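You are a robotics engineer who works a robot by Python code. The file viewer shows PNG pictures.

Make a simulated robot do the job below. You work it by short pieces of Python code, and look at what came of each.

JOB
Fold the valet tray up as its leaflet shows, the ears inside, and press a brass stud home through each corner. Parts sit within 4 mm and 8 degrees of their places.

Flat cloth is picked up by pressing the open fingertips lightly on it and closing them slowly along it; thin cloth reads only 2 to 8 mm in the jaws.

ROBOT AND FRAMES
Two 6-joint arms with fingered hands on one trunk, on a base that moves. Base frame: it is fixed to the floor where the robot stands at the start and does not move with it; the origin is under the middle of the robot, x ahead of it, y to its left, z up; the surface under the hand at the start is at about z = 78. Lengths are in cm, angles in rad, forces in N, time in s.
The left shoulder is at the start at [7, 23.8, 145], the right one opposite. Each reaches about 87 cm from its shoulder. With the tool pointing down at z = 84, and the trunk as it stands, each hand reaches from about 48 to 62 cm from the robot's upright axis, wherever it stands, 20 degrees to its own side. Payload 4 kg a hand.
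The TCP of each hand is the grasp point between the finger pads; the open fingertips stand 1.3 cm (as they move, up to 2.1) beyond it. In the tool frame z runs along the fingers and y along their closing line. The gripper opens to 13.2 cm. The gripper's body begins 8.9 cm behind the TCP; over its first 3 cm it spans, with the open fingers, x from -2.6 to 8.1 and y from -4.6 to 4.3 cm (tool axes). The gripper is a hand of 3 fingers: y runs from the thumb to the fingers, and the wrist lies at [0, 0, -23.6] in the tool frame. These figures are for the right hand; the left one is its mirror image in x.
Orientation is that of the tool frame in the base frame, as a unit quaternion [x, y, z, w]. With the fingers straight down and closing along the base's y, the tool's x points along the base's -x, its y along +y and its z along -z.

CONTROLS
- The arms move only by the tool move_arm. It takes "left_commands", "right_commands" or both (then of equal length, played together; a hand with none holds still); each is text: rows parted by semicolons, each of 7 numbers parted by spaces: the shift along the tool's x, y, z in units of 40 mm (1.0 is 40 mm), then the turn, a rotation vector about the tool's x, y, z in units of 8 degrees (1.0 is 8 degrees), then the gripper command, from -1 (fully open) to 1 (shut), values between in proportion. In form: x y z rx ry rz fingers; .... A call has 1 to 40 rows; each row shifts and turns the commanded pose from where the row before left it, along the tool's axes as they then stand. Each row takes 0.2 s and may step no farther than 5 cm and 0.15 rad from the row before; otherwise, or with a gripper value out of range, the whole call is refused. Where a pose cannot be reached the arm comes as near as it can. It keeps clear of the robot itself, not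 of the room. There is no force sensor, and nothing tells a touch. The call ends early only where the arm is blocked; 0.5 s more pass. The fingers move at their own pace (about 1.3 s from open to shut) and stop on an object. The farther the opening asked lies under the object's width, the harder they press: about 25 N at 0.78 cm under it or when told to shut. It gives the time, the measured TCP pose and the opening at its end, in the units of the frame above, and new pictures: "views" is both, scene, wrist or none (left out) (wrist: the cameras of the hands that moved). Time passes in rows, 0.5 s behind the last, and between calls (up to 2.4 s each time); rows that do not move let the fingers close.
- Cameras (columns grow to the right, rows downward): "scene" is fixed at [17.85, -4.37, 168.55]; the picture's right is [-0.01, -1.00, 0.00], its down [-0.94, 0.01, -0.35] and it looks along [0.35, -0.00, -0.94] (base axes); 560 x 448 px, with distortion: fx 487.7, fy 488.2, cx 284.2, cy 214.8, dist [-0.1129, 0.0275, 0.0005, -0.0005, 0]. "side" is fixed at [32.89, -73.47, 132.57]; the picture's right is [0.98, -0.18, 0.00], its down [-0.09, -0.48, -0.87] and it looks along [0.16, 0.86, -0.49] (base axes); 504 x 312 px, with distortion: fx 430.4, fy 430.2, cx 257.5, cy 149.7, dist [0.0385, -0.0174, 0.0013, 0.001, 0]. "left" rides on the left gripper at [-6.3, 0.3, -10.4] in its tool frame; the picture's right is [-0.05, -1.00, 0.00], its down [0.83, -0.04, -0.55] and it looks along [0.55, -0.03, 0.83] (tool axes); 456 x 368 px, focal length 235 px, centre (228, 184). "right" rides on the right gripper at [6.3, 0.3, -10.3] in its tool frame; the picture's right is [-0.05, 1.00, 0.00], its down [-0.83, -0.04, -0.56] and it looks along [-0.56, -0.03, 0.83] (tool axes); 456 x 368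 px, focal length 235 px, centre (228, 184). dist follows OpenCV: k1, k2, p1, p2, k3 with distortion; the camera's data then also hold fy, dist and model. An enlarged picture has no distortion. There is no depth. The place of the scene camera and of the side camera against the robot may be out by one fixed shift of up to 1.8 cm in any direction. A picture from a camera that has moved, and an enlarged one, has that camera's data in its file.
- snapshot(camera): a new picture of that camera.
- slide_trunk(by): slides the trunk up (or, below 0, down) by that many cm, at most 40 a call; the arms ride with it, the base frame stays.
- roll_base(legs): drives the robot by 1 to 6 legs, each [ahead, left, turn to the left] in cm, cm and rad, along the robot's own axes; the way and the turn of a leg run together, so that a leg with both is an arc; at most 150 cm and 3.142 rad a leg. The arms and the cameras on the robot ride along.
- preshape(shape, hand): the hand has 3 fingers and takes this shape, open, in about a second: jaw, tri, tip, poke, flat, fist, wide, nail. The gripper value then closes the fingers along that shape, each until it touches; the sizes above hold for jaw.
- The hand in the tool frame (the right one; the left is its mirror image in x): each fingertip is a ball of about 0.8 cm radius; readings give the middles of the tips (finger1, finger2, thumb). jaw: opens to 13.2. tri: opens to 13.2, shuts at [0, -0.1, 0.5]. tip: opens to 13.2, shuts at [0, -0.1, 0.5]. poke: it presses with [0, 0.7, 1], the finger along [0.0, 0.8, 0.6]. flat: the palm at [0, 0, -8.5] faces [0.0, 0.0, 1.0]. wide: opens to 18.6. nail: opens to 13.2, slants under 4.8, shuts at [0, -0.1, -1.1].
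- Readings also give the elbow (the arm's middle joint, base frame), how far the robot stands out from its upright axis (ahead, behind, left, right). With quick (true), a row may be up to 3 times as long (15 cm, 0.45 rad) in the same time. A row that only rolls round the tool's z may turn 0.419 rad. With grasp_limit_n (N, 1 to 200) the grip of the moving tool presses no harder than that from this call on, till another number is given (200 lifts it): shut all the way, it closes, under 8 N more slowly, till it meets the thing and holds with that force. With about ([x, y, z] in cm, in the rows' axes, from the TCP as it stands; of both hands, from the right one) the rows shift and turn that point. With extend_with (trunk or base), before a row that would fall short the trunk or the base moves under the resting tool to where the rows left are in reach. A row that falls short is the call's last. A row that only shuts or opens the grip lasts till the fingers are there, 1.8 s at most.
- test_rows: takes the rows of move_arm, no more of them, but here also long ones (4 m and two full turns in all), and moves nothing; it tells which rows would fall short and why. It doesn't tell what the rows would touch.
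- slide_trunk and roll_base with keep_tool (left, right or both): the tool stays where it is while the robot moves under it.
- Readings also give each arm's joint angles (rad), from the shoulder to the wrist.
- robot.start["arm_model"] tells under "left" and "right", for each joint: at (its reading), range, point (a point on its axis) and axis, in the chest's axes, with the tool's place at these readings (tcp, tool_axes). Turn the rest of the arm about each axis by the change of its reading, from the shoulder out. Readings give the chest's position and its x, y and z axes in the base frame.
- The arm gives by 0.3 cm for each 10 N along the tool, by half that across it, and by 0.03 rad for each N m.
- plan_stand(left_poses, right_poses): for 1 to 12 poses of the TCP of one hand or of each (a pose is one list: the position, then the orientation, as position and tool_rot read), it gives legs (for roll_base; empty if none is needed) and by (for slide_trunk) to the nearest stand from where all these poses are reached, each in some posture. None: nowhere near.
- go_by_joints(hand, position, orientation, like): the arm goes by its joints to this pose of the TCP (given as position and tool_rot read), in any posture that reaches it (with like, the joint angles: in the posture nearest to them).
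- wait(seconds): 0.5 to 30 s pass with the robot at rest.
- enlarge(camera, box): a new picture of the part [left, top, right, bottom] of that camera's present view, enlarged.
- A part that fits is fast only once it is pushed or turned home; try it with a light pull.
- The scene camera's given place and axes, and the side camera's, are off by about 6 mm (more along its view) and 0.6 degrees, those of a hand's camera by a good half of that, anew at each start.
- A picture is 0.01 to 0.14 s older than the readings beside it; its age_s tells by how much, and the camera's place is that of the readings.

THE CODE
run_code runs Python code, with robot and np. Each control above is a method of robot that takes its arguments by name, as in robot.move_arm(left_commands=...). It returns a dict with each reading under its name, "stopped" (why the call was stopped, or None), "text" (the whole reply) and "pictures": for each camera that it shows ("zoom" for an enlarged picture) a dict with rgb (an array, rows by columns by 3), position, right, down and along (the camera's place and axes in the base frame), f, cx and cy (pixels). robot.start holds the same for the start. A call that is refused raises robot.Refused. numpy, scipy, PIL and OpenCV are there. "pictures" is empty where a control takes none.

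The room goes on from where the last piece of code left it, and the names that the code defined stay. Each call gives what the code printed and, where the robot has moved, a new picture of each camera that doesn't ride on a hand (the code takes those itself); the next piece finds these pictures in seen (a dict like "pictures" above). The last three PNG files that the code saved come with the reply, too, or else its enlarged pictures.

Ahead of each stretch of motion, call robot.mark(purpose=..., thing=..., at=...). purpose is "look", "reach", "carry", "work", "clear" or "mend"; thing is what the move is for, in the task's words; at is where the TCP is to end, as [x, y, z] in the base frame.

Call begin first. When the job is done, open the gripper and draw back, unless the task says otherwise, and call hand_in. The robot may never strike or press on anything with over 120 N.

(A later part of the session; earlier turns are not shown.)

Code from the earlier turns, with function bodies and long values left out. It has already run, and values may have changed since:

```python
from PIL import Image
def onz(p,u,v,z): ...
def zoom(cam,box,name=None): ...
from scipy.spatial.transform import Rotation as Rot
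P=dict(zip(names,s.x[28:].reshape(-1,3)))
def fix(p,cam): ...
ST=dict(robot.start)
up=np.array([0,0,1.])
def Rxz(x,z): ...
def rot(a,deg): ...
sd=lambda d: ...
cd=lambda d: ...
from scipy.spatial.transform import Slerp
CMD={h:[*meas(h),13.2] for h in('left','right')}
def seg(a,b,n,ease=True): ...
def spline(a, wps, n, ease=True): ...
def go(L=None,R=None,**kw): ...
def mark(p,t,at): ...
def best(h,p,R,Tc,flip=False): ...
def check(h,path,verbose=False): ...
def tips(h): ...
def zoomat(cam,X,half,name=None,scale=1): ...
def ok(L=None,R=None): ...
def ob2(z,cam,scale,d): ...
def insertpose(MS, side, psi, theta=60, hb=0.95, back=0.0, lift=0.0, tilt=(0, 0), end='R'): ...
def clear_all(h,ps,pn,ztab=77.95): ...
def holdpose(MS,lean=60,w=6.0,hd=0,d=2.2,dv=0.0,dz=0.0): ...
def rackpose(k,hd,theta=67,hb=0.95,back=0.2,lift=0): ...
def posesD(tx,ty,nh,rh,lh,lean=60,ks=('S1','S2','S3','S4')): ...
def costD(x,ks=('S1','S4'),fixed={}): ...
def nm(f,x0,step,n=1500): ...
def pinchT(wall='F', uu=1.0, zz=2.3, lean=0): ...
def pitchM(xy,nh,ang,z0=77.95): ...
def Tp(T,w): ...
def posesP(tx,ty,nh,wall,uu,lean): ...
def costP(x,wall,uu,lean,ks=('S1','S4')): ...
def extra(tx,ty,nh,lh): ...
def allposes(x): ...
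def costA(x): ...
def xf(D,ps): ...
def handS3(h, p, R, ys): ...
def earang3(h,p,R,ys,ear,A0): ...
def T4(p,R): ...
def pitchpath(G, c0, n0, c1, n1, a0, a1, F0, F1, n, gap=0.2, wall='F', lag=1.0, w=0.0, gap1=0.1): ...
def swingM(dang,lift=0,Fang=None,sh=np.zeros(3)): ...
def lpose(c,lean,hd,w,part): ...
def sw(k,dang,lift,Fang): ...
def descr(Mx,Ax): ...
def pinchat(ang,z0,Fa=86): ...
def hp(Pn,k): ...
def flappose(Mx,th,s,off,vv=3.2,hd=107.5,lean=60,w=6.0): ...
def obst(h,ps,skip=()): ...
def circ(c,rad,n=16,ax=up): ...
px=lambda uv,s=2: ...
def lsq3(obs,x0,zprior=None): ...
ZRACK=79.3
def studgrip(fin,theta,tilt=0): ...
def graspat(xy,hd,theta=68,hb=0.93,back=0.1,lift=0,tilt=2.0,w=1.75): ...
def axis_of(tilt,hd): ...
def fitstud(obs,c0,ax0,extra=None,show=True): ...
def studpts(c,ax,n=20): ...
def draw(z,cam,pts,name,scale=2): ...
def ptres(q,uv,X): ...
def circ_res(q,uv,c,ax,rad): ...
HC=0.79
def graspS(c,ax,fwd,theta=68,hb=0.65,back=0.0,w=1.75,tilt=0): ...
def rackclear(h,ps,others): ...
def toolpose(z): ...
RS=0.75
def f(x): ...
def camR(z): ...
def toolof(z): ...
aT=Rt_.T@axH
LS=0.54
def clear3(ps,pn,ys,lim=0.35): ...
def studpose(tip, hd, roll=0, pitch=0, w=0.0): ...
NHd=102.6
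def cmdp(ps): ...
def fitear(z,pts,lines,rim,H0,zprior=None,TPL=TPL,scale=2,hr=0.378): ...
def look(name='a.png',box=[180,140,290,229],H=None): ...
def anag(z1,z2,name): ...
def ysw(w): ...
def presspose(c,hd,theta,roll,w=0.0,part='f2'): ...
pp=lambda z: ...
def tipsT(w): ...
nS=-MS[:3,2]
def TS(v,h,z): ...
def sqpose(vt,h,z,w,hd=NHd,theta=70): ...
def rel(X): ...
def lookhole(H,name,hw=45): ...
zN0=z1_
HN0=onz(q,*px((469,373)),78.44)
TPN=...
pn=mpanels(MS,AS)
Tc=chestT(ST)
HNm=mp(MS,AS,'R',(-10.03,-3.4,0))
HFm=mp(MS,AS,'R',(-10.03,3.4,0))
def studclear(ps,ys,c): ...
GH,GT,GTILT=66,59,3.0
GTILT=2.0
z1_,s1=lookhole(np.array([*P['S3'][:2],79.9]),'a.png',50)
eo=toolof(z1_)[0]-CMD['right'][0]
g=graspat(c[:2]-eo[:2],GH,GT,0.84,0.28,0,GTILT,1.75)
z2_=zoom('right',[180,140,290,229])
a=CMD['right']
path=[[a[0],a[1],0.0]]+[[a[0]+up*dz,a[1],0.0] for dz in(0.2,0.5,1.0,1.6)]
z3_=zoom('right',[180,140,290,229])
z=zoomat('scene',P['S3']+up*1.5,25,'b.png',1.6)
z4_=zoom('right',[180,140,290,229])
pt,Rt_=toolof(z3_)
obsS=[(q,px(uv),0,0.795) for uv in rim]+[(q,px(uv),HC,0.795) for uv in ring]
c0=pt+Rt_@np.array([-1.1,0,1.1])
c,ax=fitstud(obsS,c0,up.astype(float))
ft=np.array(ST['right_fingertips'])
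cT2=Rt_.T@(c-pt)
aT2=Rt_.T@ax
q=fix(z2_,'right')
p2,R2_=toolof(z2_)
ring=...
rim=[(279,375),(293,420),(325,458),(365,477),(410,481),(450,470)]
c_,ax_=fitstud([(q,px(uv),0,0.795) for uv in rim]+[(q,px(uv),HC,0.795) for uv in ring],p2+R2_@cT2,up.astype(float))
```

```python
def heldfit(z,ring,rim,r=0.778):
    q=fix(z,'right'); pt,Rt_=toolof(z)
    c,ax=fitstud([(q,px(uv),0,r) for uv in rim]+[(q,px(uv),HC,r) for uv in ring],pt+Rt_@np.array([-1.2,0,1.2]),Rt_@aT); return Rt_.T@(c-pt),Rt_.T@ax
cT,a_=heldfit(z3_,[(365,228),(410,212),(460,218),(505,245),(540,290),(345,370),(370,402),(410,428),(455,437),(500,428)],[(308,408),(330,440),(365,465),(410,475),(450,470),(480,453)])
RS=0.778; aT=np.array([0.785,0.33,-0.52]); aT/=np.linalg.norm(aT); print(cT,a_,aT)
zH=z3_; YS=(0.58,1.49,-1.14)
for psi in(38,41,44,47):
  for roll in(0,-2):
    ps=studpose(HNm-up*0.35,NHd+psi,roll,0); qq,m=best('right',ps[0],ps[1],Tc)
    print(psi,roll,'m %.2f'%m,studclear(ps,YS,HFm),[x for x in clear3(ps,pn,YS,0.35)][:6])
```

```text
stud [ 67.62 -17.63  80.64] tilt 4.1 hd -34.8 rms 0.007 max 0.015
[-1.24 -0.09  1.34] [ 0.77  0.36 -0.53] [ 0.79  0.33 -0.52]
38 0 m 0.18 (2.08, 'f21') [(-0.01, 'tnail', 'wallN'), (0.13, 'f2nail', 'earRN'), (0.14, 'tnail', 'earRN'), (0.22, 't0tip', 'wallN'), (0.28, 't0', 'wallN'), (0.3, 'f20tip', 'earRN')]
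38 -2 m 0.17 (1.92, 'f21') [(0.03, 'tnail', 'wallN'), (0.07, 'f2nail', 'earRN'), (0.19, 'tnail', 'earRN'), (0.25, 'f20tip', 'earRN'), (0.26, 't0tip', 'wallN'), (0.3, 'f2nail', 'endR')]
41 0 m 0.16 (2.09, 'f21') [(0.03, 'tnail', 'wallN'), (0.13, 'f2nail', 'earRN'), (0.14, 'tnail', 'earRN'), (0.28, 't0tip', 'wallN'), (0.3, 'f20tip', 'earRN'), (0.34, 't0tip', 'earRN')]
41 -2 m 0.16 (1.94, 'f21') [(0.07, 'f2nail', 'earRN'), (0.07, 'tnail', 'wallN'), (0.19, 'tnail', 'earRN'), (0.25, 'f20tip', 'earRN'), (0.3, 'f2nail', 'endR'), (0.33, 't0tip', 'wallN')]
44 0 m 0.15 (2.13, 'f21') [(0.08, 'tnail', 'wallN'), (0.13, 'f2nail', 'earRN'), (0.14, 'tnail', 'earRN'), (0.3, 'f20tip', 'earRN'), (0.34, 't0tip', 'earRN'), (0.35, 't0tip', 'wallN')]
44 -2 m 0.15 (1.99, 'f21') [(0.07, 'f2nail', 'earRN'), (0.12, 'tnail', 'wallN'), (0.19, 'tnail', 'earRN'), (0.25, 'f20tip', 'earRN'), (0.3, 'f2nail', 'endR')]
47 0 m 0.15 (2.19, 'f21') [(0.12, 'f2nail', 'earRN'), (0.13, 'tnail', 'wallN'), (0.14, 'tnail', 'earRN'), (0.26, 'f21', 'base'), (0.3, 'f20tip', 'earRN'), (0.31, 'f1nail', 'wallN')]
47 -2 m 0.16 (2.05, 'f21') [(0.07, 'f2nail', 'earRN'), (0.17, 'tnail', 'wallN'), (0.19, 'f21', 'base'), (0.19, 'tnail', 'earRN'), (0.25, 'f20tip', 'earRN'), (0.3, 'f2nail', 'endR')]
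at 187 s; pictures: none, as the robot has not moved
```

```python
HDN=NHd+45; RO=-1; fwN=np.array([cd(HDN),sd(HDN),0]); off=np.array([0.15,0,0])
hovN=studpose(HN0-off+up*1.1-fwN*0.8,HDN,RO,0); preN=studpose(HN0-off+up*2.2-fwN*4.5-nS*1.2,HDN-3,RO,0)
a=CMD['right']; sl=Slerp([0,1],Rot.from_matrix([a[1],preN[1]]))
m1=[a[0]+np.array([-1.5,0.3,2.2]),sl(0.03).as_matrix(),0.0]; m2=[np.array([55.0,-12.5,85.0]),sl(0.45).as_matrix(),0.0]; m3=[np.array([46.0,-6.5,84.0]),sl(0.85).as_matrix(),0.0]
path=spline(a,[m1,m2,m3,preN,hovN],20)
for ps in path: print(ps[0],obst('right',[ps[0],ps[1],1.0],('S4','S3'))[0],clear3(ps,pn,YS,1.5)[:2],(ps[0]+ps[1]@(cT-aT*LS)))
print(ok(None,path)); check('right',path)
```

```text
[ 66.14 -17.93  83.89] (2.79, 'f2nail', 'rack') [] [ 66.66 -17.57  81.64]
[ 65.15 -17.69  84.61] (3.51, 'f2nail', 'rack') [] [ 65.65 -17.31  82.36]
[ 64.   -17.31  84.71] (3.6, 'tnail', 'cap') [] [ 64.48 -16.9   82.46]
[ 62.69 -16.78  84.8 ] (2.88, 'tnail', 'cap') [] [ 63.14 -16.34  82.55]
[ 61.24 -16.09  84.88] (2.6, 'tnail', 'cap') [] [ 61.66 -15.61  82.63]
[ 59.68 -15.26  84.94] (2.65, 'tnail', 'cap') [] [ 60.06 -14.74  82.69]
[ 58.04 -14.31  84.98] (2.64, 'f2nail', 'cap') [] [ 58.37 -13.76  82.73]
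[ 56.35 -13.3   85.  ] (2.66, 'f2nail', 'cap') [] [ 56.63 -12.72  82.75]
[ 54.65 -12.3   85.  ] (3.17, 'f20tip', 'cap') [] [ 54.87 -11.7   82.75]
[ 53.03 -11.33  84.94] (4.18, 'f20', 'cap') [] [ 53.2  -10.71  82.69]
[ 51.49 -10.36  84.8 ] (4.99, 'f2nail', 'table') [] [51.59 -9.73 82.56]
[49.97 -9.35 84.61] (4.8, 'f2nail', 'table') [] [50.02 -8.71 82.36]
[48.44 -8.28 84.38] (4.57, 'f2nail', 'table') [] [48.42 -7.64 82.13]
[46.86 -7.14 84.13] (4.33, 'f2nail', 'table') [] [46.79 -6.5  81.89]
[45.21 -5.89 83.86] (4.05, 'f2nail', 'table') [] [45.09 -5.27 81.61]
[43.49 -4.46 83.45] (3.64, 'f2nail', 'table') [] [43.31 -3.84 81.2 ]
[41.85 -3.03 83.  ] (3.2, 'f2nail', 'table') [] [41.64 -2.43 80.76]
[40.41 -1.72 82.58] (2.77, 'f2nail', 'table') [(0.63, 'f22', 'wallF'), (0.79, 'f21', 'wallF')] [40.18 -1.13 80.33]
[39.15 -0.53 82.16] (2.36, 'f2nail', 'table') [(0.58, 'f22', 'wallF'), (1.3, 'f21', 'wallF')] [38.9   0.06 79.91]
[38.09  0.5  81.79] (1.98, 'f2nail', 'table') [(0.56, 'tnail', 'wallN'), (0.63, 'f22', 'wallF')] [37.83  1.09 79.54]
True
right min margin 0.09 max step 0.11 [ 0.68  0.13  0.62  0.97 -1.88 -0.92]
at 187 s; pictures: scene, side
```

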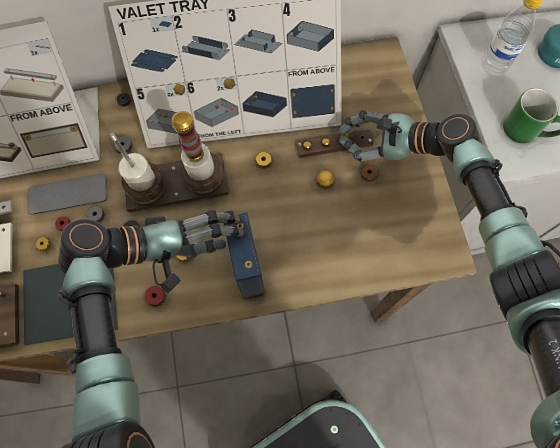

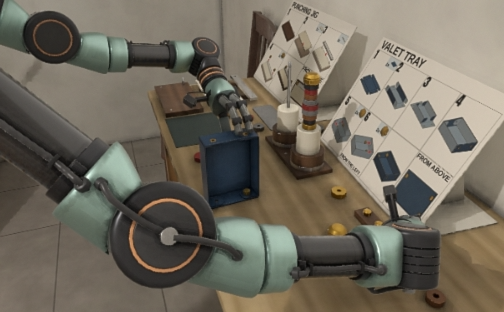

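```python
preN=studpose(HN0-off+up*2.2-fwN*2.0-nS*3.4,HDN-7,RO,0); sl=Slerp([0,1],Rot.from_matrix([a[1],preN[1]]))
m1=[a[0]+np.array([-1.5,0.3,2.0]),sl(0.03).as_matrix(),0.0]; m2=[np.array([55.0,-12.5,85.0]),sl(0.42).as_matrix(),0.0]; m3=[np.array([45.0,-7.5,84.0]),sl(0.85).as_matrix(),0.0]
path=spline(a,[m1,m2,m3,preN,hovN],20)
print([clear3(ps,pn,YS,2.5)[:1] for ps in path[-7:]], min(obst('right',[ps[0],ps[1],1.0],('S4','S3'))[0] for ps in path)); check('right',path)
assert ok(None,path)
mark('carry','brass stud',studpose(HN0,HDN,RO,0)[0])
r=go(None,path,views='none')
z1_=zoom('right',[180,140,290,229]); pt,Rt_=toolof(z1_); print(pt-CMD['right'][0]); anag(zH,z1_,'b.png')
z2_=zoom('right',[170,140,300,245]); Image.fromarray(np.clip(z2_['rgb']*1.8,0,255).astype(np.uint8)).resize((912,736),Image.LANCZOS).save('a.png')
draw(z2_,'right',studpts(pt+Rt_@cT,Rt_@aT)[40:]+circ(HN0,0.385)+[HN0+TPN[k] for k in TPN],'c.png')
```

```text
[[], [], [], [], [(1.58, 'f1nail', 'wallN')], [(0.96, 'f1nail', 'wallN')], [(0.56, 'tnail', 'wallN')]] (1.98, 'f2nail', 'table')
right min margin 0.08 max step 0.12 [ 0.68  0.13  0.62  0.97 -1.88 -0.92]
t 191.1 stopped None
  left [43.26, 5.13, 90.74] [0.856, 0.117, 0.07, 0.498] w 6.01 [[-1.17, 3.82, 0.53], [1.23, 3.8, 0.53], [0.04, -3.98, 0.32]] [0.899, -0.274, 0.0, 0.469, 0.881, -1.522, -1.759]
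  right [38.16, 0.64, 81.66] [0.079, 0.868, 0.219, -0.438] w 0.46 [[1.18, 0.58, 0.55], [-1.25, 1.49, 0.63], [-0.01, -1.14, 0.38]] [0.674, 0.136, 0.0, 0.632, 0.972, -1.88, -0.909]
  left meas-cmd [ 0.29 -0.27  0.32] [-0.34 -0.29  0.18]
  right meas-cmd [ 0.07  0.14 -0.13] [-0.16  0.17 -0.11]
   ["right joints allow a turn about the tool's z of: [3.84, -2.094]", 'chest position: [-11.03, -14.93, 128.08]']
[ 0.24  0.07 -0.13]
at 191 s; pictures: scene, side, b.png, a.png, c.png
```

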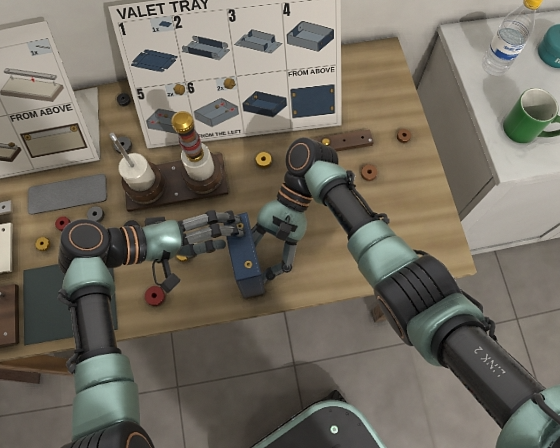

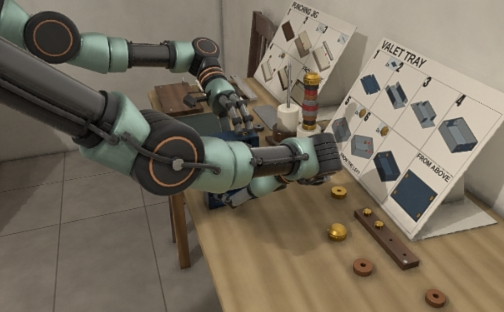

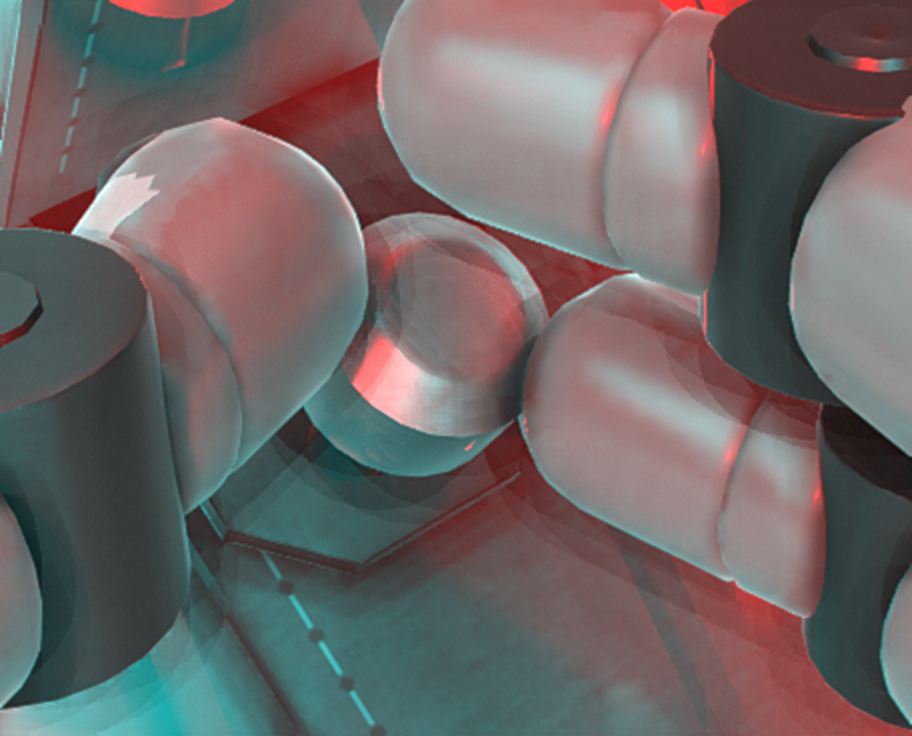

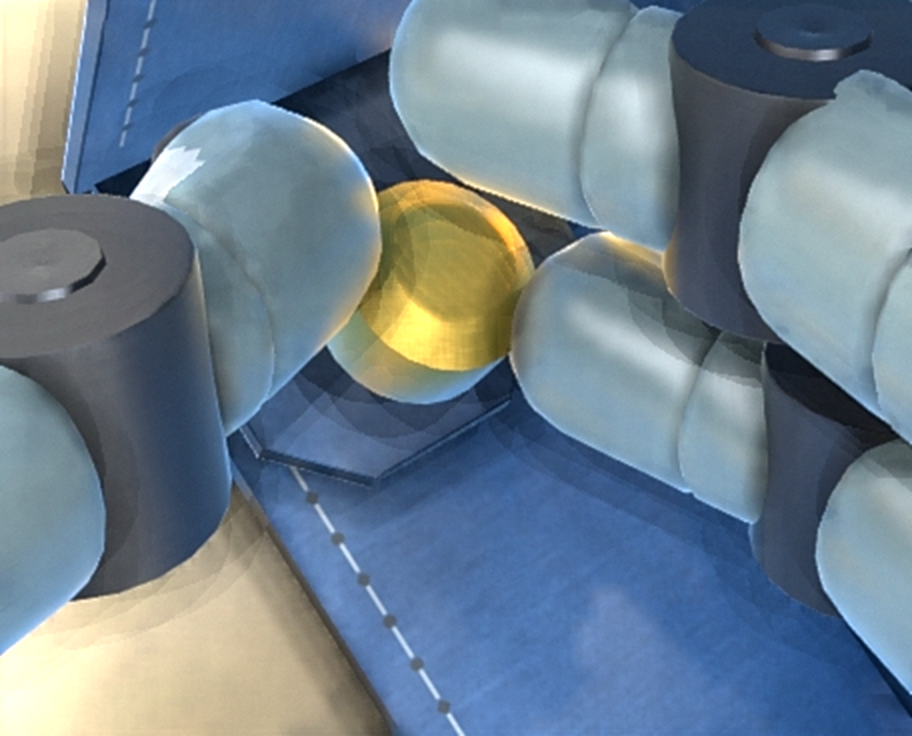

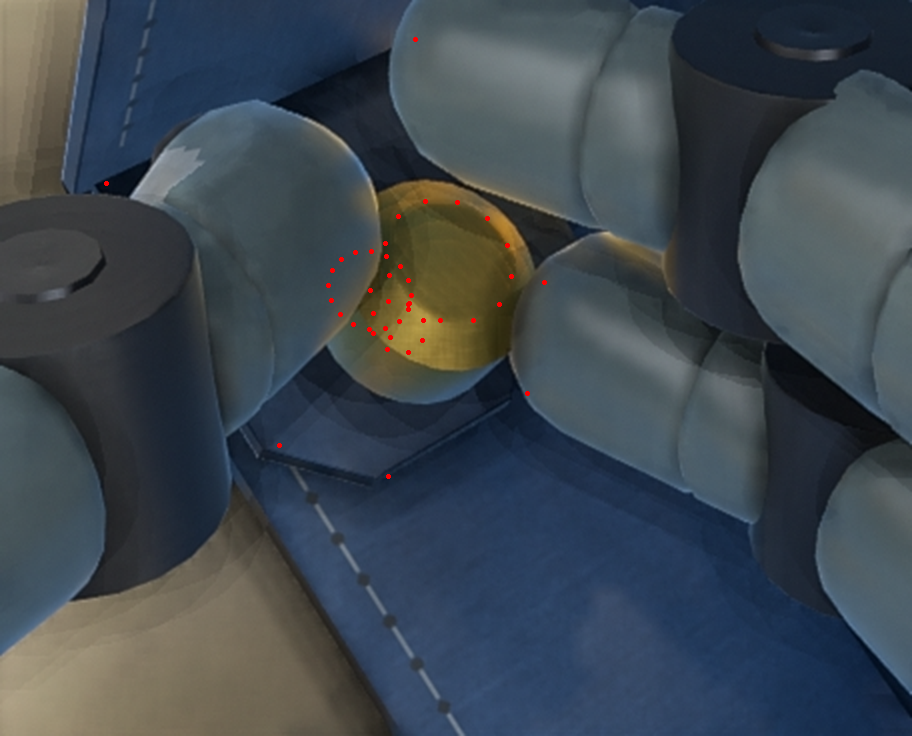

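```python
H=fitear(z2_,dict(B=(265,450),A=(374,476),Rt=(96,186)),[(('A','C'),(500,398))],[],HN0,zprior=None,TPL=TPN)
H=fitear(z2_,dict(B=(265,450),A=(374,476),Rt=(96,186)),[(('A','C'),(500,398))],[],HN0,zprior=(78.44,5),TPL=TPN)
pt,Rt_=toolof(z2_); tip=pt+Rt_@(cT-aT*LS); print('tip',tip,'to hole',H-tip,(H-tip)@fwN,Rt_@aT)
```

```text
hole [37.23  1.45 78.25  0.14] res [ 0.   -0.03 -0.    0.   -0.01  0.01  0.02  0.  ]
hole [37.28  1.39 78.44  0.23] res [ 0.01 -0.03  0.02  0.01 -0.03 -0.01  0.03  0.   -0.  ]
tip [38.06  1.15 79.41] to hole [-0.78  0.24 -0.97] 0.7919375215585255 [0.01 0.02 1.  ]
at 191 s; pictures: none, as the robot has not moved
```

```python
a=CMD['right']; d=np.array([-0.78,0.25,-0.65])
path=[[a[0]+d*[0.6,0.6,0.3],a[1],0.0],[a[0]+d*[0.95,0.95,0.7],a[1],0.0],[a[0]+d,a[1],0.0]]
assert ok(None,path)
r=go(None,path,views='none')
z2_=zoom('right',[170,140,300,245]); pt,Rt_=toolof(z2_); print(pt-CMD['right'][0]); Image.fromarray(np.clip(z2_['rgb']*1.8,0,255).astype(np.uint8)).resize((912,736),Image.LANCZOS).save('a.png')
draw(z2_,'right',studpts(pt+Rt_@cT,Rt_@aT)[40:]+circ(H,0.385)+[H+TPN[k] for k in TPN],'c.png')
```

```text
t 192.9 stopped None
  left [43.26, 5.11, 90.77] [0.856, 0.116, 0.071, 0.498] w 5.91 [[-1.17, 3.82, 0.53], [1.23, 3.8, 0.53], [0.04, -3.98, 0.32]] [0.901, -0.274, 0.0, 0.469, 0.883, -1.522, -1.759]
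  right [37.5, 0.84, 80.96] [0.079, 0.868, 0.219, -0.438] w 0.46 [[1.18, 0.58, 0.55], [-1.25, 1.49, 0.63], [-0.01, -1.14, 0.38]] [0.649, 0.127, 0.0, 0.654, 0.97, -1.871, -0.908]
  left meas-cmd [ 0.29 -0.29  0.35] [-0.32 -0.45  0.13]
  right meas-cmd [ 0.19  0.09 -0.18] [-0.16  0.17 -0.11]
   ["right joints allow a turn about the tool's z of: [3.84, -2.094]", 'chest position: [-11.05, -14.97, 128.08]']
[ 0.19  0.05 -0.11]
at 193 s; pictures: scene, side, a.png, c.png
```

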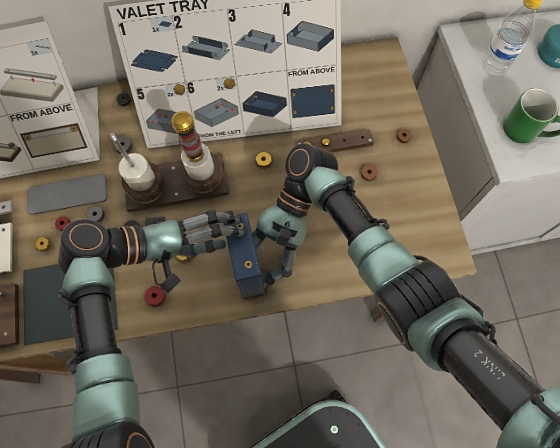

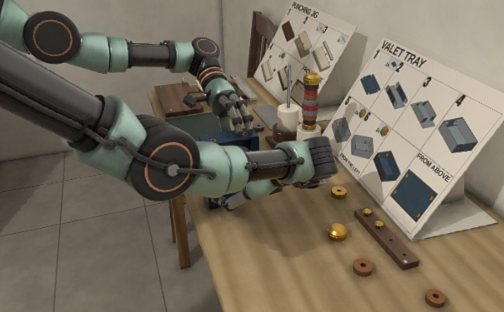

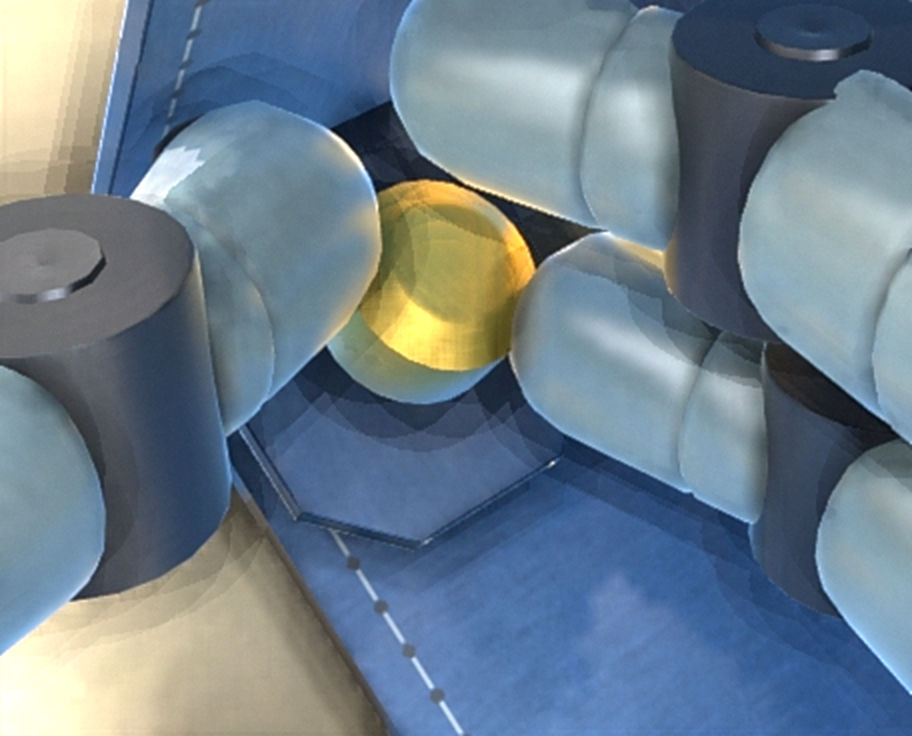

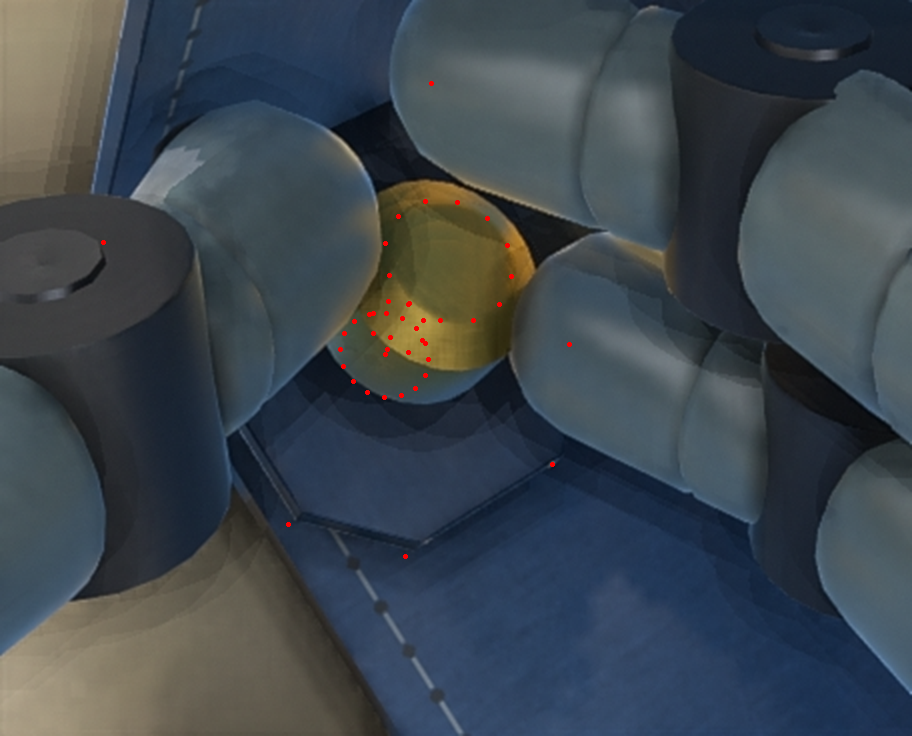

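```python
H1=H.copy()
H=fitear(z2_,dict(B=(302,511),A=(418,539),C=(561,452)),[(('B','Rt'),(246,426))],[],HN0,zprior=None,TPL=TPN)
H=fitear(z2_,dict(B=(302,511),A=(418,539),C=(561,452)),[(('B','Rt'),(246,426))],[],HN0,zprior=(78.44,5),TPL=TPN)
tip=pt+Rt_@(cT-aT*LS); print('tip',tip,'to hole',H-tip,(H-tip)@fwN,Rt_@aT)
q=fix(z2_,'right'); print([rel(onz(q,*px(uv),78.22))[:2]-rel(H)[:2] for uv in[(353,564),(380,607),(408,651),(437,695)]])
q=fix(zN0,'right'); print([rel(onz(q,*px(uv),78.22))[:2]-rel(HN0)[:2] for uv in[(648,525),(707,523),(766,520),(825,518)]])
```

```text
hole [37.17  1.58 78.3   0.23] res [ 0.   -0.01 -0.    0.02 -0.   -0.01  0.    0.  ]
hole [37.19  1.53 78.44  0.14] res [-0.01 -0.01 -0.    0.02  0.01 -0.01 -0.    0.   -0.  ]
tip [37.23  1.38 78.78] to hole [-0.04  0.15 -0.34] 0.11509583053973656 [0.01 0.02 1.  ]
[array([1.4 , 1.32]), array([1.81, 1.32]), array([2.22, 1.32]), array([2.64, 1.32])]
[array([1.35, 1.34]), array([1.77, 1.34]), array([2.18, 1.34]), array([2.6 , 1.35])]
at 193 s; pictures: none, as the robot has not moved
```

```python
a=CMD['right']; d=np.array([-0.02,0.15,0])
path=[[a[0]+d+up*dz,a[1],0.0] for dz in(-0.08,-0.3,-0.55,-0.75)]
assert ok(None,path)
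r=go(None,path,views='none')
z3_=zoom('right',[170,140,300,245]); pt,Rt_=toolof(z3_); print(pt-CMD['right'][0],pt+Rt_@cT); Image.fromarray(np.clip(z3_['rgb']*1.8,0,255).astype(np.uint8)).resize((912,736),Image.LANCZOS).save('a.png'); anag(z2_,z3_,'b.png')
```

```text
t 194.1 stopped None
  left [43.26, 5.11, 90.75] [0.856, 0.116, 0.071, 0.498] w 5.93 [[-1.17, 3.82, 0.53], [1.23, 3.8, 0.53], [0.04, -3.98, 0.32]] [0.899, -0.274, 0.0, 0.469, 0.883, -1.522, -1.759]
  right [37.33, 0.99, 80.41] [0.08, 0.868, 0.22, -0.438] w 0.54 [[1.18, 0.58, 0.55], [-1.2, 1.26, 0.53], [-0.01, -1.14, 0.38]] [0.663, 0.122, 0.0, 0.607, 0.96, -1.85, -0.932]
  left meas-cmd [ 0.29 -0.29  0.33] [-0.32 -0.45  0.13]
  right meas-cmd [0.04 0.09 0.02] [-0.11  0.19 -0.26]
   ["right joints allow a turn about the tool's z of: [3.84, -1.92]", 'chest position: [-11.04, -14.97, 128.08]']
[ 0.13 -0.09 -0.05] [37.16  1.4  78.63]
at 194 s; pictures: scene, side, a.png, b.png
```

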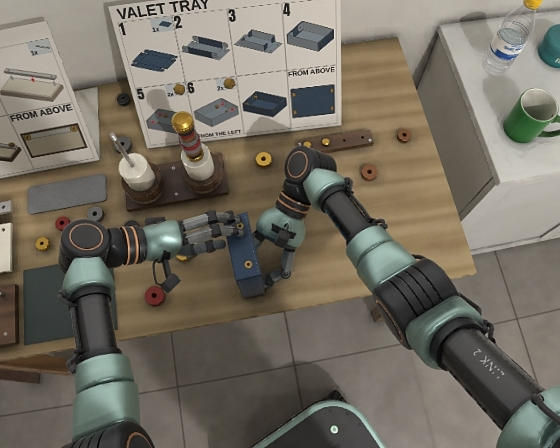

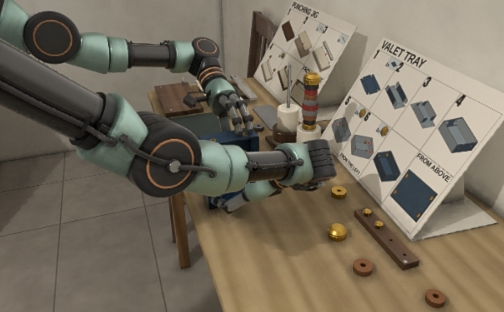

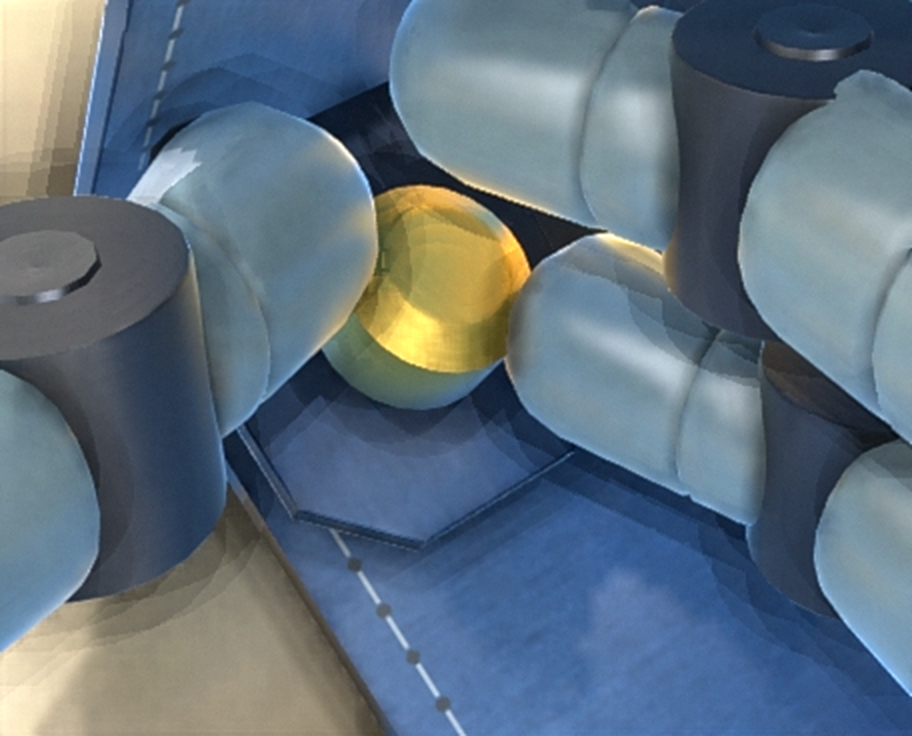

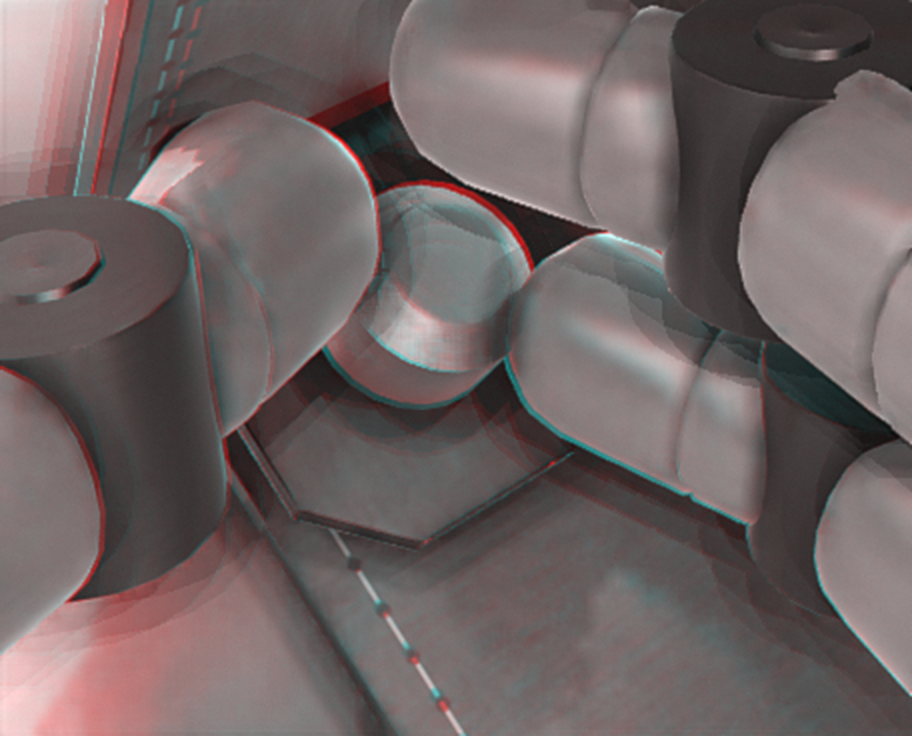

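```python
def seated(z,H,rim,ring=()):
    q=fix(z,'right')
    for dz in(0,0.15,0.3,0.45):
        c,ax=fitstud([(q,px(uv),0,RS) for uv in rim]+[(q,px(uv),HC,RS) for uv in ring],H+up*dz,up.astype(float),extra=lambda c,ax:[(c[2]-H[2]-dz)*5]+([] if ring else [ax[0],ax[1]])); print('   dz',dz,'off',(c-H)[:2],'tip off',(c-ax*LS-H)[:2])
H=fitear(z3_,dict(B=(299,510),A=(421,539),C=(572,450)),[(('B','Rt'),(244,425))],[],HN0,zprior=(78.44,5),TPL=TPN)
seated(z3_,H,[(323,350),(345,381),(380,402),(420,409),(455,402),(480,386)],[(378,197),(415,185),(455,190),(495,212),(525,258),(356,310),(378,345),(415,367),(455,373),(490,365)])
print(pt+Rt_@cT-H)
```

```text
hole [37.25  1.32 78.44 -0.32] res [-0.01 -0.01 -0.    0.03  0.02 -0.02 -0.   -0.   -0.  ]
stud [37.16  1.43 78.44] tilt 2.1 hd 92.8 rms 0.014 max 0.028
   dz 0 off [-0.09  0.11] tip off [-0.09  0.09]
stud [37.2   1.37 78.59] tilt 2.6 hd 90.3 rms 0.011 max 0.027
   dz 0.15 off [-0.05  0.04] tip off [-0.05  0.02]
stud [37.25  1.3  78.74] tilt 3.4 hd 89.1 rms 0.011 max 0.028
   dz 0.3 off [-0.   -0.03] tip off [-0.   -0.06]
stud [37.29  1.23 78.89] tilt 4.4 hd 87.7 rms 0.013 max 0.039
   dz 0.45 off [ 0.04 -0.1 ] tip off [ 0.04 -0.14]
[-0.08  0.08  0.19]
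at 194 s; pictures: none, as the robot has not moved
```

```python
a=CMD['right']; R=a[1]; yh=R[:,1]*[1,1,0]
path=[[a[0]-up*0.12,R,0.0]]+[[a[0]+yh*sy-fwN*sb+up*dz,R,1.3] for sy,sb,dz in((0.08,0.08,0.05),(0.18,0.25,0.55),(0.2,0.3,1.2),(0.2,0.3,1.7))]
for ps in path[1:]: print(clear3([ps[0]+off,R],pn,ysw(1.3),0.3)[:4])
assert ok(None,path)
mark('work','brass stud',path[-1][0])
r=go(None,path,views='none')
z4_=zoom('right',[160,140,290,245]); pt,Rt_=toolof(z4_); print(pt-CMD['right'][0]); Image.fromarray(np.clip(z4_['rgb']*1.8,0,255).astype(np.uint8)).resize((912,736),Image.LANCZOS).save('a.png')
```

```text
[(-0.12, 'tnail', 'wallN'), (0.1, 'f11', 'base'), (0.12, 'tnail', 'earRN'), (0.17, 't0tip', 'wallN')]
[(0.05, 'tnail', 'wallN'), (0.14, 'f11', 'base'), (0.27, 'f10', 'base')]
[(0.09, 'tnail', 'wallN'), (0.16, 'f11', 'base'), (0.29, 'f10', 'base')]
[(0.09, 'tnail', 'wallN'), (0.15, 'f11', 'base'), (0.28, 'f10', 'base')]
t 195.5 stopped None
  left [43.26, 5.12, 90.76] [0.856, 0.116, 0.071, 0.498] w 5.96 [[-1.17, 3.82, 0.53], [1.23, 3.8, 0.53], [0.04, -3.98, 0.32]] [0.901, -0.272, 0.0, 0.468, 0.883, -1.522, -1.759]
  right [37.71, 0.96, 82.01] [0.079, 0.868, 0.218, -0.439] w 1.16 [[1.3, 1.43, 0.47], [-1.2, 1.51, 0.43], [-0.07, -1.62, 0.36]] [0.641, 0.131, 0.0, 0.705, 0.984, -1.895, -0.871]
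  left meas-cmd [ 0.29 -0.28  0.34] [-0.32 -0.45  0.13]
  right meas-cmd [ 0.11  0.04 -0.08] [-0.25  0.28 -0.04]
   ["right joints allow a turn about the tool's z of: [3.84, -2.094]", 'chest position: [-11.05, -14.96, 128.08]']
[ 0.12 -0.16 -0.01]
at 196 s; pictures: scene, side, a.png
```

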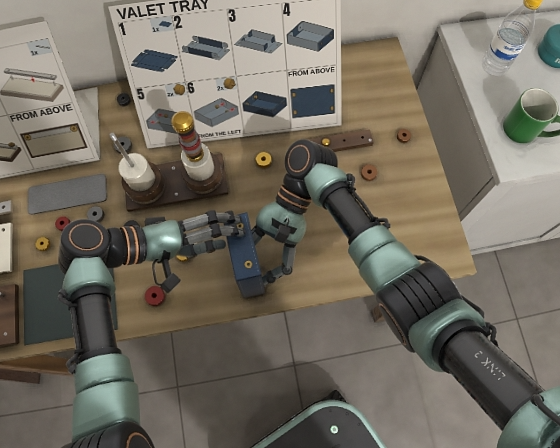

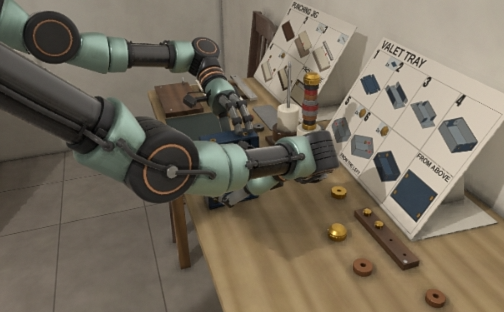

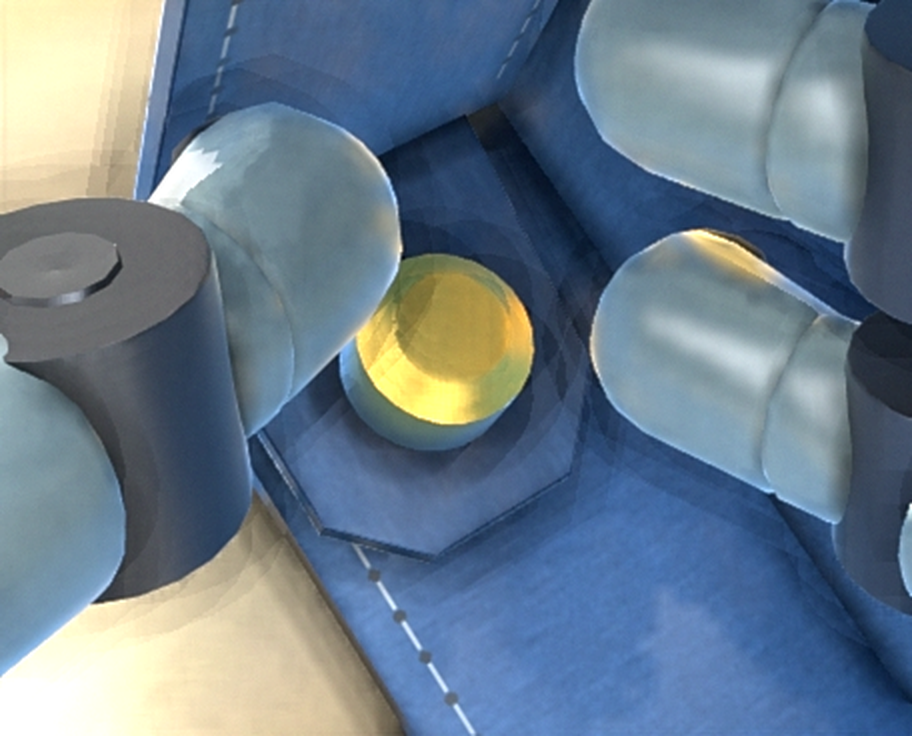

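```python
H=fitear(z4_,dict(B=(325,527),A=(436,552),C=(570,471)),[(('B','Rt'),(264,433))],[],HN0,zprior=(78.44,5),TPL=TPN)
seated(z4_,H,[(341,375),(352,410),(385,438),(425,450),(465,445)],[(402,262),(440,254),(485,264),(520,295),(534,340),(525,380),(495,412),(450,425),(405,415),(372,390),(356,350)])
def press2(c,hd,theta,roll):
    zt=np.array([sd(theta),0,-cd(theta)]); R=rot(up,hd)@rot(zt,roll)@Rxz(up,zt)
    return [np.array(c)-R@np.array([-1.22,0.38,0.38]),R,0.0]
YC=(0.3,0.28,0.04)
for psi in(30,35,40,45):
  for th in(58,63):
    for ro in(-20,-12):
        ps=press2([*HNm[:2],80.1],NHd+psi,th,ro); print(psi,th,ro,'m %.2f'%best('right',ps[0],ps[1],Tc)[1],clear3(ps,pn,YC,0.6)[:3])
print(CMD['right'][1]@np.eye(3),press2([0,0,0],HDN,59,-20)[1])
```

```text
hole [37.23  1.37 78.44  0.21] res [-0.   -0.01 -0.02  0.03  0.02 -0.02 -0.    0.   -0.  ]
stud [37.26  1.47 78.44] tilt 4.2 hd -71.9 rms 0.014 max 0.042
   dz 0 off [0.03 0.1 ] tip off [0.02 0.14]
stud [37.3   1.42 78.59] tilt 4.3 hd -74.2 rms 0.011 max 0.028
   dz 0.15 off [0.07 0.05] tip off [0.06 0.09]
stud [37.34  1.36 78.74] tilt 4.3 hd -77.0 rms 0.011 max 0.021
   dz 0.3 off [ 0.11 -0.01] tip off [0.11 0.03]
stud [37.38  1.31 78.89] tilt 4.5 hd -81.2 rms 0.012 max 0.037
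   dz 0.45 off [ 0.16 -0.06] tip off [ 0.15 -0.02]
30 58 -20 m 0.25 [(-0.23, 'f10tip', 'wallN'), (-0.1, 'f1nail', 'wallN'), (0.04, 'tnail', 'wallN')]
30 58 -12 m 0.25 [(0.02, 'f10tip', 'wallN'), (0.06, 'f1nail', 'wallN'), (0.08, 't1', 'wallN')]
30 63 -20 m 0.25 [(-0.16, 'f1nail', 'wallN'), (-0.14, 'f10tip', 'wallN'), (0.07, 'tnail', 'wallN')]
30 63 -12 m 0.25 [(0.11, 'f10tip', 'wallN'), (0.14, 'f1nail', 'wallN'), (0.17, 't1', 'wallN')]
35 58 -20 m 0.19 [(-0.28, 'f10tip', 'wallN'), (-0.01, 'tnail', 'wallN'), (0.02, 'f1nail', 'wallN')]
35 58 -12 m 0.19 [(-0.09, 'f1nail', 'wallN'), (-0.05, 'f10tip', 'wallN'), (0.11, 'tnail', 'wallN')]
35 63 -20 m 0.19 [(-0.18, 'f10tip', 'wallN'), (-0.07, 'f1nail', 'wallN'), (0.03, 'tnail', 'wallN')]
35 63 -12 m 0.19 [(0.01, 'f1nail', 'wallN'), (0.05, 'f10tip', 'wallN'), (0.15, 'tnail', 'wallN')]
40 58 -20 m 0.14 [(-0.32, 'f10tip', 'wallN'), (-0.05, 'tnail', 'wallN'), (0.09, 'f1nail', 'wallN')]
40 58 -12 m 0.14 [(-0.12, 'f1nail', 'wallN'), (-0.11, 'f10tip', 'wallN'), (0.05, 'tnail', 'wallN')]
40 63 -20 m 0.14 [(-0.21, 'f10tip', 'wallN'), (-0.01, 'tnail', 'wallN'), (0.03, 'f1nail', 'wallN')]
40 63 -12 m 0.14 [(-0.11, 'f1nail', 'wallN'), (0.0, 'f10tip', 'wallN'), (0.09, 'tnail', 'wallN')]
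45 58 -20 m 0.11 [(-0.35, 'f10tip', 'wallN'), (-0.08, 'tnail', 'wallN'), (0.02, 'f1nail', 'wallN')]
45 58 -12 m 0.11 [(-0.16, 'f10tip', 'wallN'), (-0.01, 'f1nail', 'wallN'), (-0.0, 'tnail', 'wallN')]
45 63 -20 m 0.12 [(-0.23, 'f10tip', 'wallN'), (-0.04, 'tnail', 'wallN'), (0.08, 'f1nail', 'wallN')]
45 63 -12 m 0.12 [(-0.13, 'f1nail', 'wallN'), (-0.04, 'f10tip', 'wallN'), (0.05, 'tnail', 'wallN')]
[[-0.61  0.33 -0.73]
 [-0.06  0.89  0.45]
 [ 0.79  0.31 -0.52]] [[-0.59  0.35 -0.72]
 [-0.03  0.89  0.46]
 [ 0.81  0.29 -0.52]]
at 196 s; pictures: none, as the robot has not moved
```

```python
res=[]
for psi in(20,26,32,38):
  for th in(60,66,72):
    for ro in(-12,-6,0,6):
        ps=press2([*HNm[:2],80.1],NHd+psi,th,ro); cl=[x for x in clear3(ps,pn,YC,1.0) if x[2] not in('table','earRN','endR')]; m=best('right',ps[0],ps[1],Tc)[1]
        res.append((cl[0][0],psi,th,ro,round(m,2),cl[:2],[x for x in clear3(ps,pn,YC,1.0) if x[2]=='table'][:1],studclear(ps,YC,HFm)))
for r_ in sorted(res,reverse=True)[:14]: print(r_)
```

```text
(0.57, 38, 72, 6, np.float64(-0.35), [(0.57, 'tnail', 'wallN'), (0.68, 'f1nail', 'base')], [(1.12, 'box', 'table')], (1.34, 'f22'))
(0.57, 32, 72, 6, np.float64(0.2), [(0.57, 't1', 'wallN'), (0.58, 'f1nail', 'base')], [(1.12, 'box', 'table')], (1.7, 'f22'))
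(0.49, 38, 66, 6, np.float64(0.16), [(0.49, 'f1nail', 'base'), (0.49, 'tnail', 'wallN')], [], (1.68, 'f22'))
(0.49, 32, 72, 0, np.float64(0.2), [(0.49, 't1', 'wallN'), (0.51, 't0', 'wallN')], [(1.07, 'box', 'table')], (1.87, 'f22'))
(0.44, 38, 72, 0, np.float64(-0.33), [(0.44, 'tnail', 'wallN'), (0.59, 't0tip', 'wallN')], [(1.07, 'box', 'table')], (1.55, 'f22'))
(0.39, 32, 72, -6, np.float64(0.2), [(0.39, 'tnail', 'wallN'), (0.43, 't0', 'wallN')], [(1.05, 'box', 'table')], (2.09, 'f21'))
(0.38, 32, 66, 6, np.float64(0.22), [(0.38, 'f1nail', 'base'), (0.39, 't1', 'wallN')], [], (1.98, 'f21'))
(0.37, 32, 66, 0, np.float64(0.22), [(0.37, 't1', 'wallN'), (0.42, 't0', 'wallN')], [], (2.15, 'f21'))
(0.36, 38, 66, 0, np.float64(0.16), [(0.36, 'tnail', 'wallN'), (0.45, 'f1nail', 'wallN')], [], (1.91, 'f22'))
(0.32, 38, 72, -6, np.float64(-0.31), [(0.32, 'tnail', 'wallN'), (0.36, 'f1nail', 'wallN')], [(1.05, 'box', 'table')], (1.81, 'f22'))
(0.32, 26, 72, 6, np.float64(0.28), [(0.32, 't1', 'wallN'), (0.46, 't0', 'wallN')], [(1.12, 'box', 'table')], (2.11, 'f21'))
(0.31, 32, 66, -6, np.float64(0.22), [(0.31, 'tnail', 'wallN'), (0.32, 't1', 'wallN')], [], (2.36, 'f21'))
(0.3, 38, 60, 6, np.float64(0.16), [(0.3, 'f1nail', 'base'), (0.31, 'cam', 'endL')], [], (2.03, 'f21'))
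(0.3, 38, 60, 0, np.float64(0.16), [(0.3, 'tnail', 'wallN'), (0.31, 'f1nail', 'wallN')], [], (2.25, 'f21'))
at 196 s; pictures: none, as the robot has not moved
```

```python
a=CMD['right']; xy=np.array([37.22,1.45]); pp=lambda z:press2([*xy,z],NHd+34,68,2)
path=[[a[0]+up*0.1,a[1],0.0]]+seg([a[0]+up*0.1,a[1],0.0],pp(80.9),5)+[pp(z) for z in(80.45,80.05,79.7,79.45,79.45)]
for ps in path: print(ps[0],[x for x in clear3([ps[0]+[0.12,-0.05,0],ps[1]],pn,YC,0.5) if x[2] not in('table',)][:2],studclear(ps,YC,HNm))
check('right',path); print(ok(None,path))
```

```text
[37.6   0.92 82.19] [(0.41, 'f1nail', 'wallN')] (0.57, 'f2nail')
[37.51  0.97 82.19] [(0.43, 'f1nail', 'wallN')] (0.55, 'f2nail')
[37.35  1.05 82.19] [(0.48, 'f1nail', 'wallN')] (0.52, 'f2nail')
[37.16  1.15 82.19] [] (0.5, 'f2nail')
[37.    1.23 82.19] [] (0.49, 'f2nail')
[36.91  1.28 82.19] [] (0.52, 'f2nail')
[36.91  1.28 81.74] [] (0.13, 'f2nail')
[36.91  1.28 81.34] [] (-0.26, 'f20tip')
[36.91  1.28 80.99] [(0.27, 'f2nail', 'earRN'), (0.37, 'f20tip', 'earRN')] (-0.61, 'f20tip')
[36.91  1.28 80.74] [(0.02, 'f2nail', 'earRN'), (0.12, 'f20tip', 'earRN')] (-0.8, 'f20tip')
[36.91  1.28 80.74] [(0.02, 'f2nail', 'earRN'), (0.12, 'f20tip', 'earRN')] (-0.8, 'f20tip')
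right min margin 0.09 max step 0.14 [ 0.56  0.17  0.65  1.22 -1.77 -0.44]
Traceback (most recent call last):
  File "code208", line 4, in <module>
    check('right',path); print(ok(None,path))
                               ~~^^^^^^^^^^^
  File "code33", line 16, in ok
    t=robot.test_rows(**args(L,R))['text'];
                        ~~~~^^^^^
  File "code72", line 14, in args
    if Rr: kw['right_commands']=rows(CMD['right'],Rr,'right')
                                ~~~~^^^^^^^^^^^^^^^^^^^^^^^^^
  File "code72", line 8, in rows
    assert np.linalg.norm(d)<=4.99 and np.linalg.norm(r)<=(0.418 if roll else 0.1495),(h,len(out),np.linalg.norm(d),np.linalg.norm(r))
           ^^^^^^^^^^^^^^^^^^^^^^^^^^^^^^^^^^^^^^^^^^^^^^^^^^^^^^^^^^^^^^^^^^^^^^^^^^
AssertionError: ('right', 3, np.float64(0.2120670690014605), np.float64(0.1513776096223564))
at 196 s; pictures: none, as the robot has not moved
```

```python
path=[[a[0]+up*0.1,a[1],0.0]]+seg([a[0]+up*0.1,a[1],0.0],pp(80.9),6)+[pp(z) for z in(80.45,80.05,79.7,79.45,79.45)]
assert ok(None,path)
mark('work','brass stud',path[-1][0])
r=go(None,path,views='none',grasp_limit_n=200)
z3_=zoom('right',[170,140,290,237]); Image.fromarray(np.clip(z3_['rgb']*1.8,0,255).astype(np.uint8)).resize((912,736),Image.LANCZOS).save('a.png'); print(toolof(z3_)[0]-CMD['right'][0]); print(tips('right'))
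```

```text
t 198.6 stopped None
  left [43.13, 4.97, 90.77] [0.857, 0.118, 0.071, 0.497] w 5.94 [[-1.17, 3.82, 0.53], [1.23, 3.8, 0.53], [0.04, -3.98, 0.32]] [0.906, -0.272, 0.0, 0.457, 0.883, -1.517, -1.761]
  right [37.07, 1.36, 81.39] [0.316, 0.763, 0.201, -0.526] w 0.0 [[1.22, 0.16, 0.36], [-1.18, -0.03, 0.31], [0.0, -0.12, 0.12]] [0.546, 0.171, 0.0, 0.702, 1.241, -1.787, -0.414]
  left meas-cmd [ 0.16 -0.43  0.35] [-0.18 -0.31  0.33]
  right meas-cmd [0.16 0.08 0.65] [0.68 0.15 0.14]
   ["right joints allow a turn about the tool's z of: [3.316, -2.443]", 'chest position: [-11.3, -14.98, 128.09]']
[0.03 0.03 0.7 ]
[[36.64  2.04 82.39]
 [37.13  1.22 80.18]
 [36.91  1.35 81.35]]
at 199 s; pictures: scene, side, a.png
```

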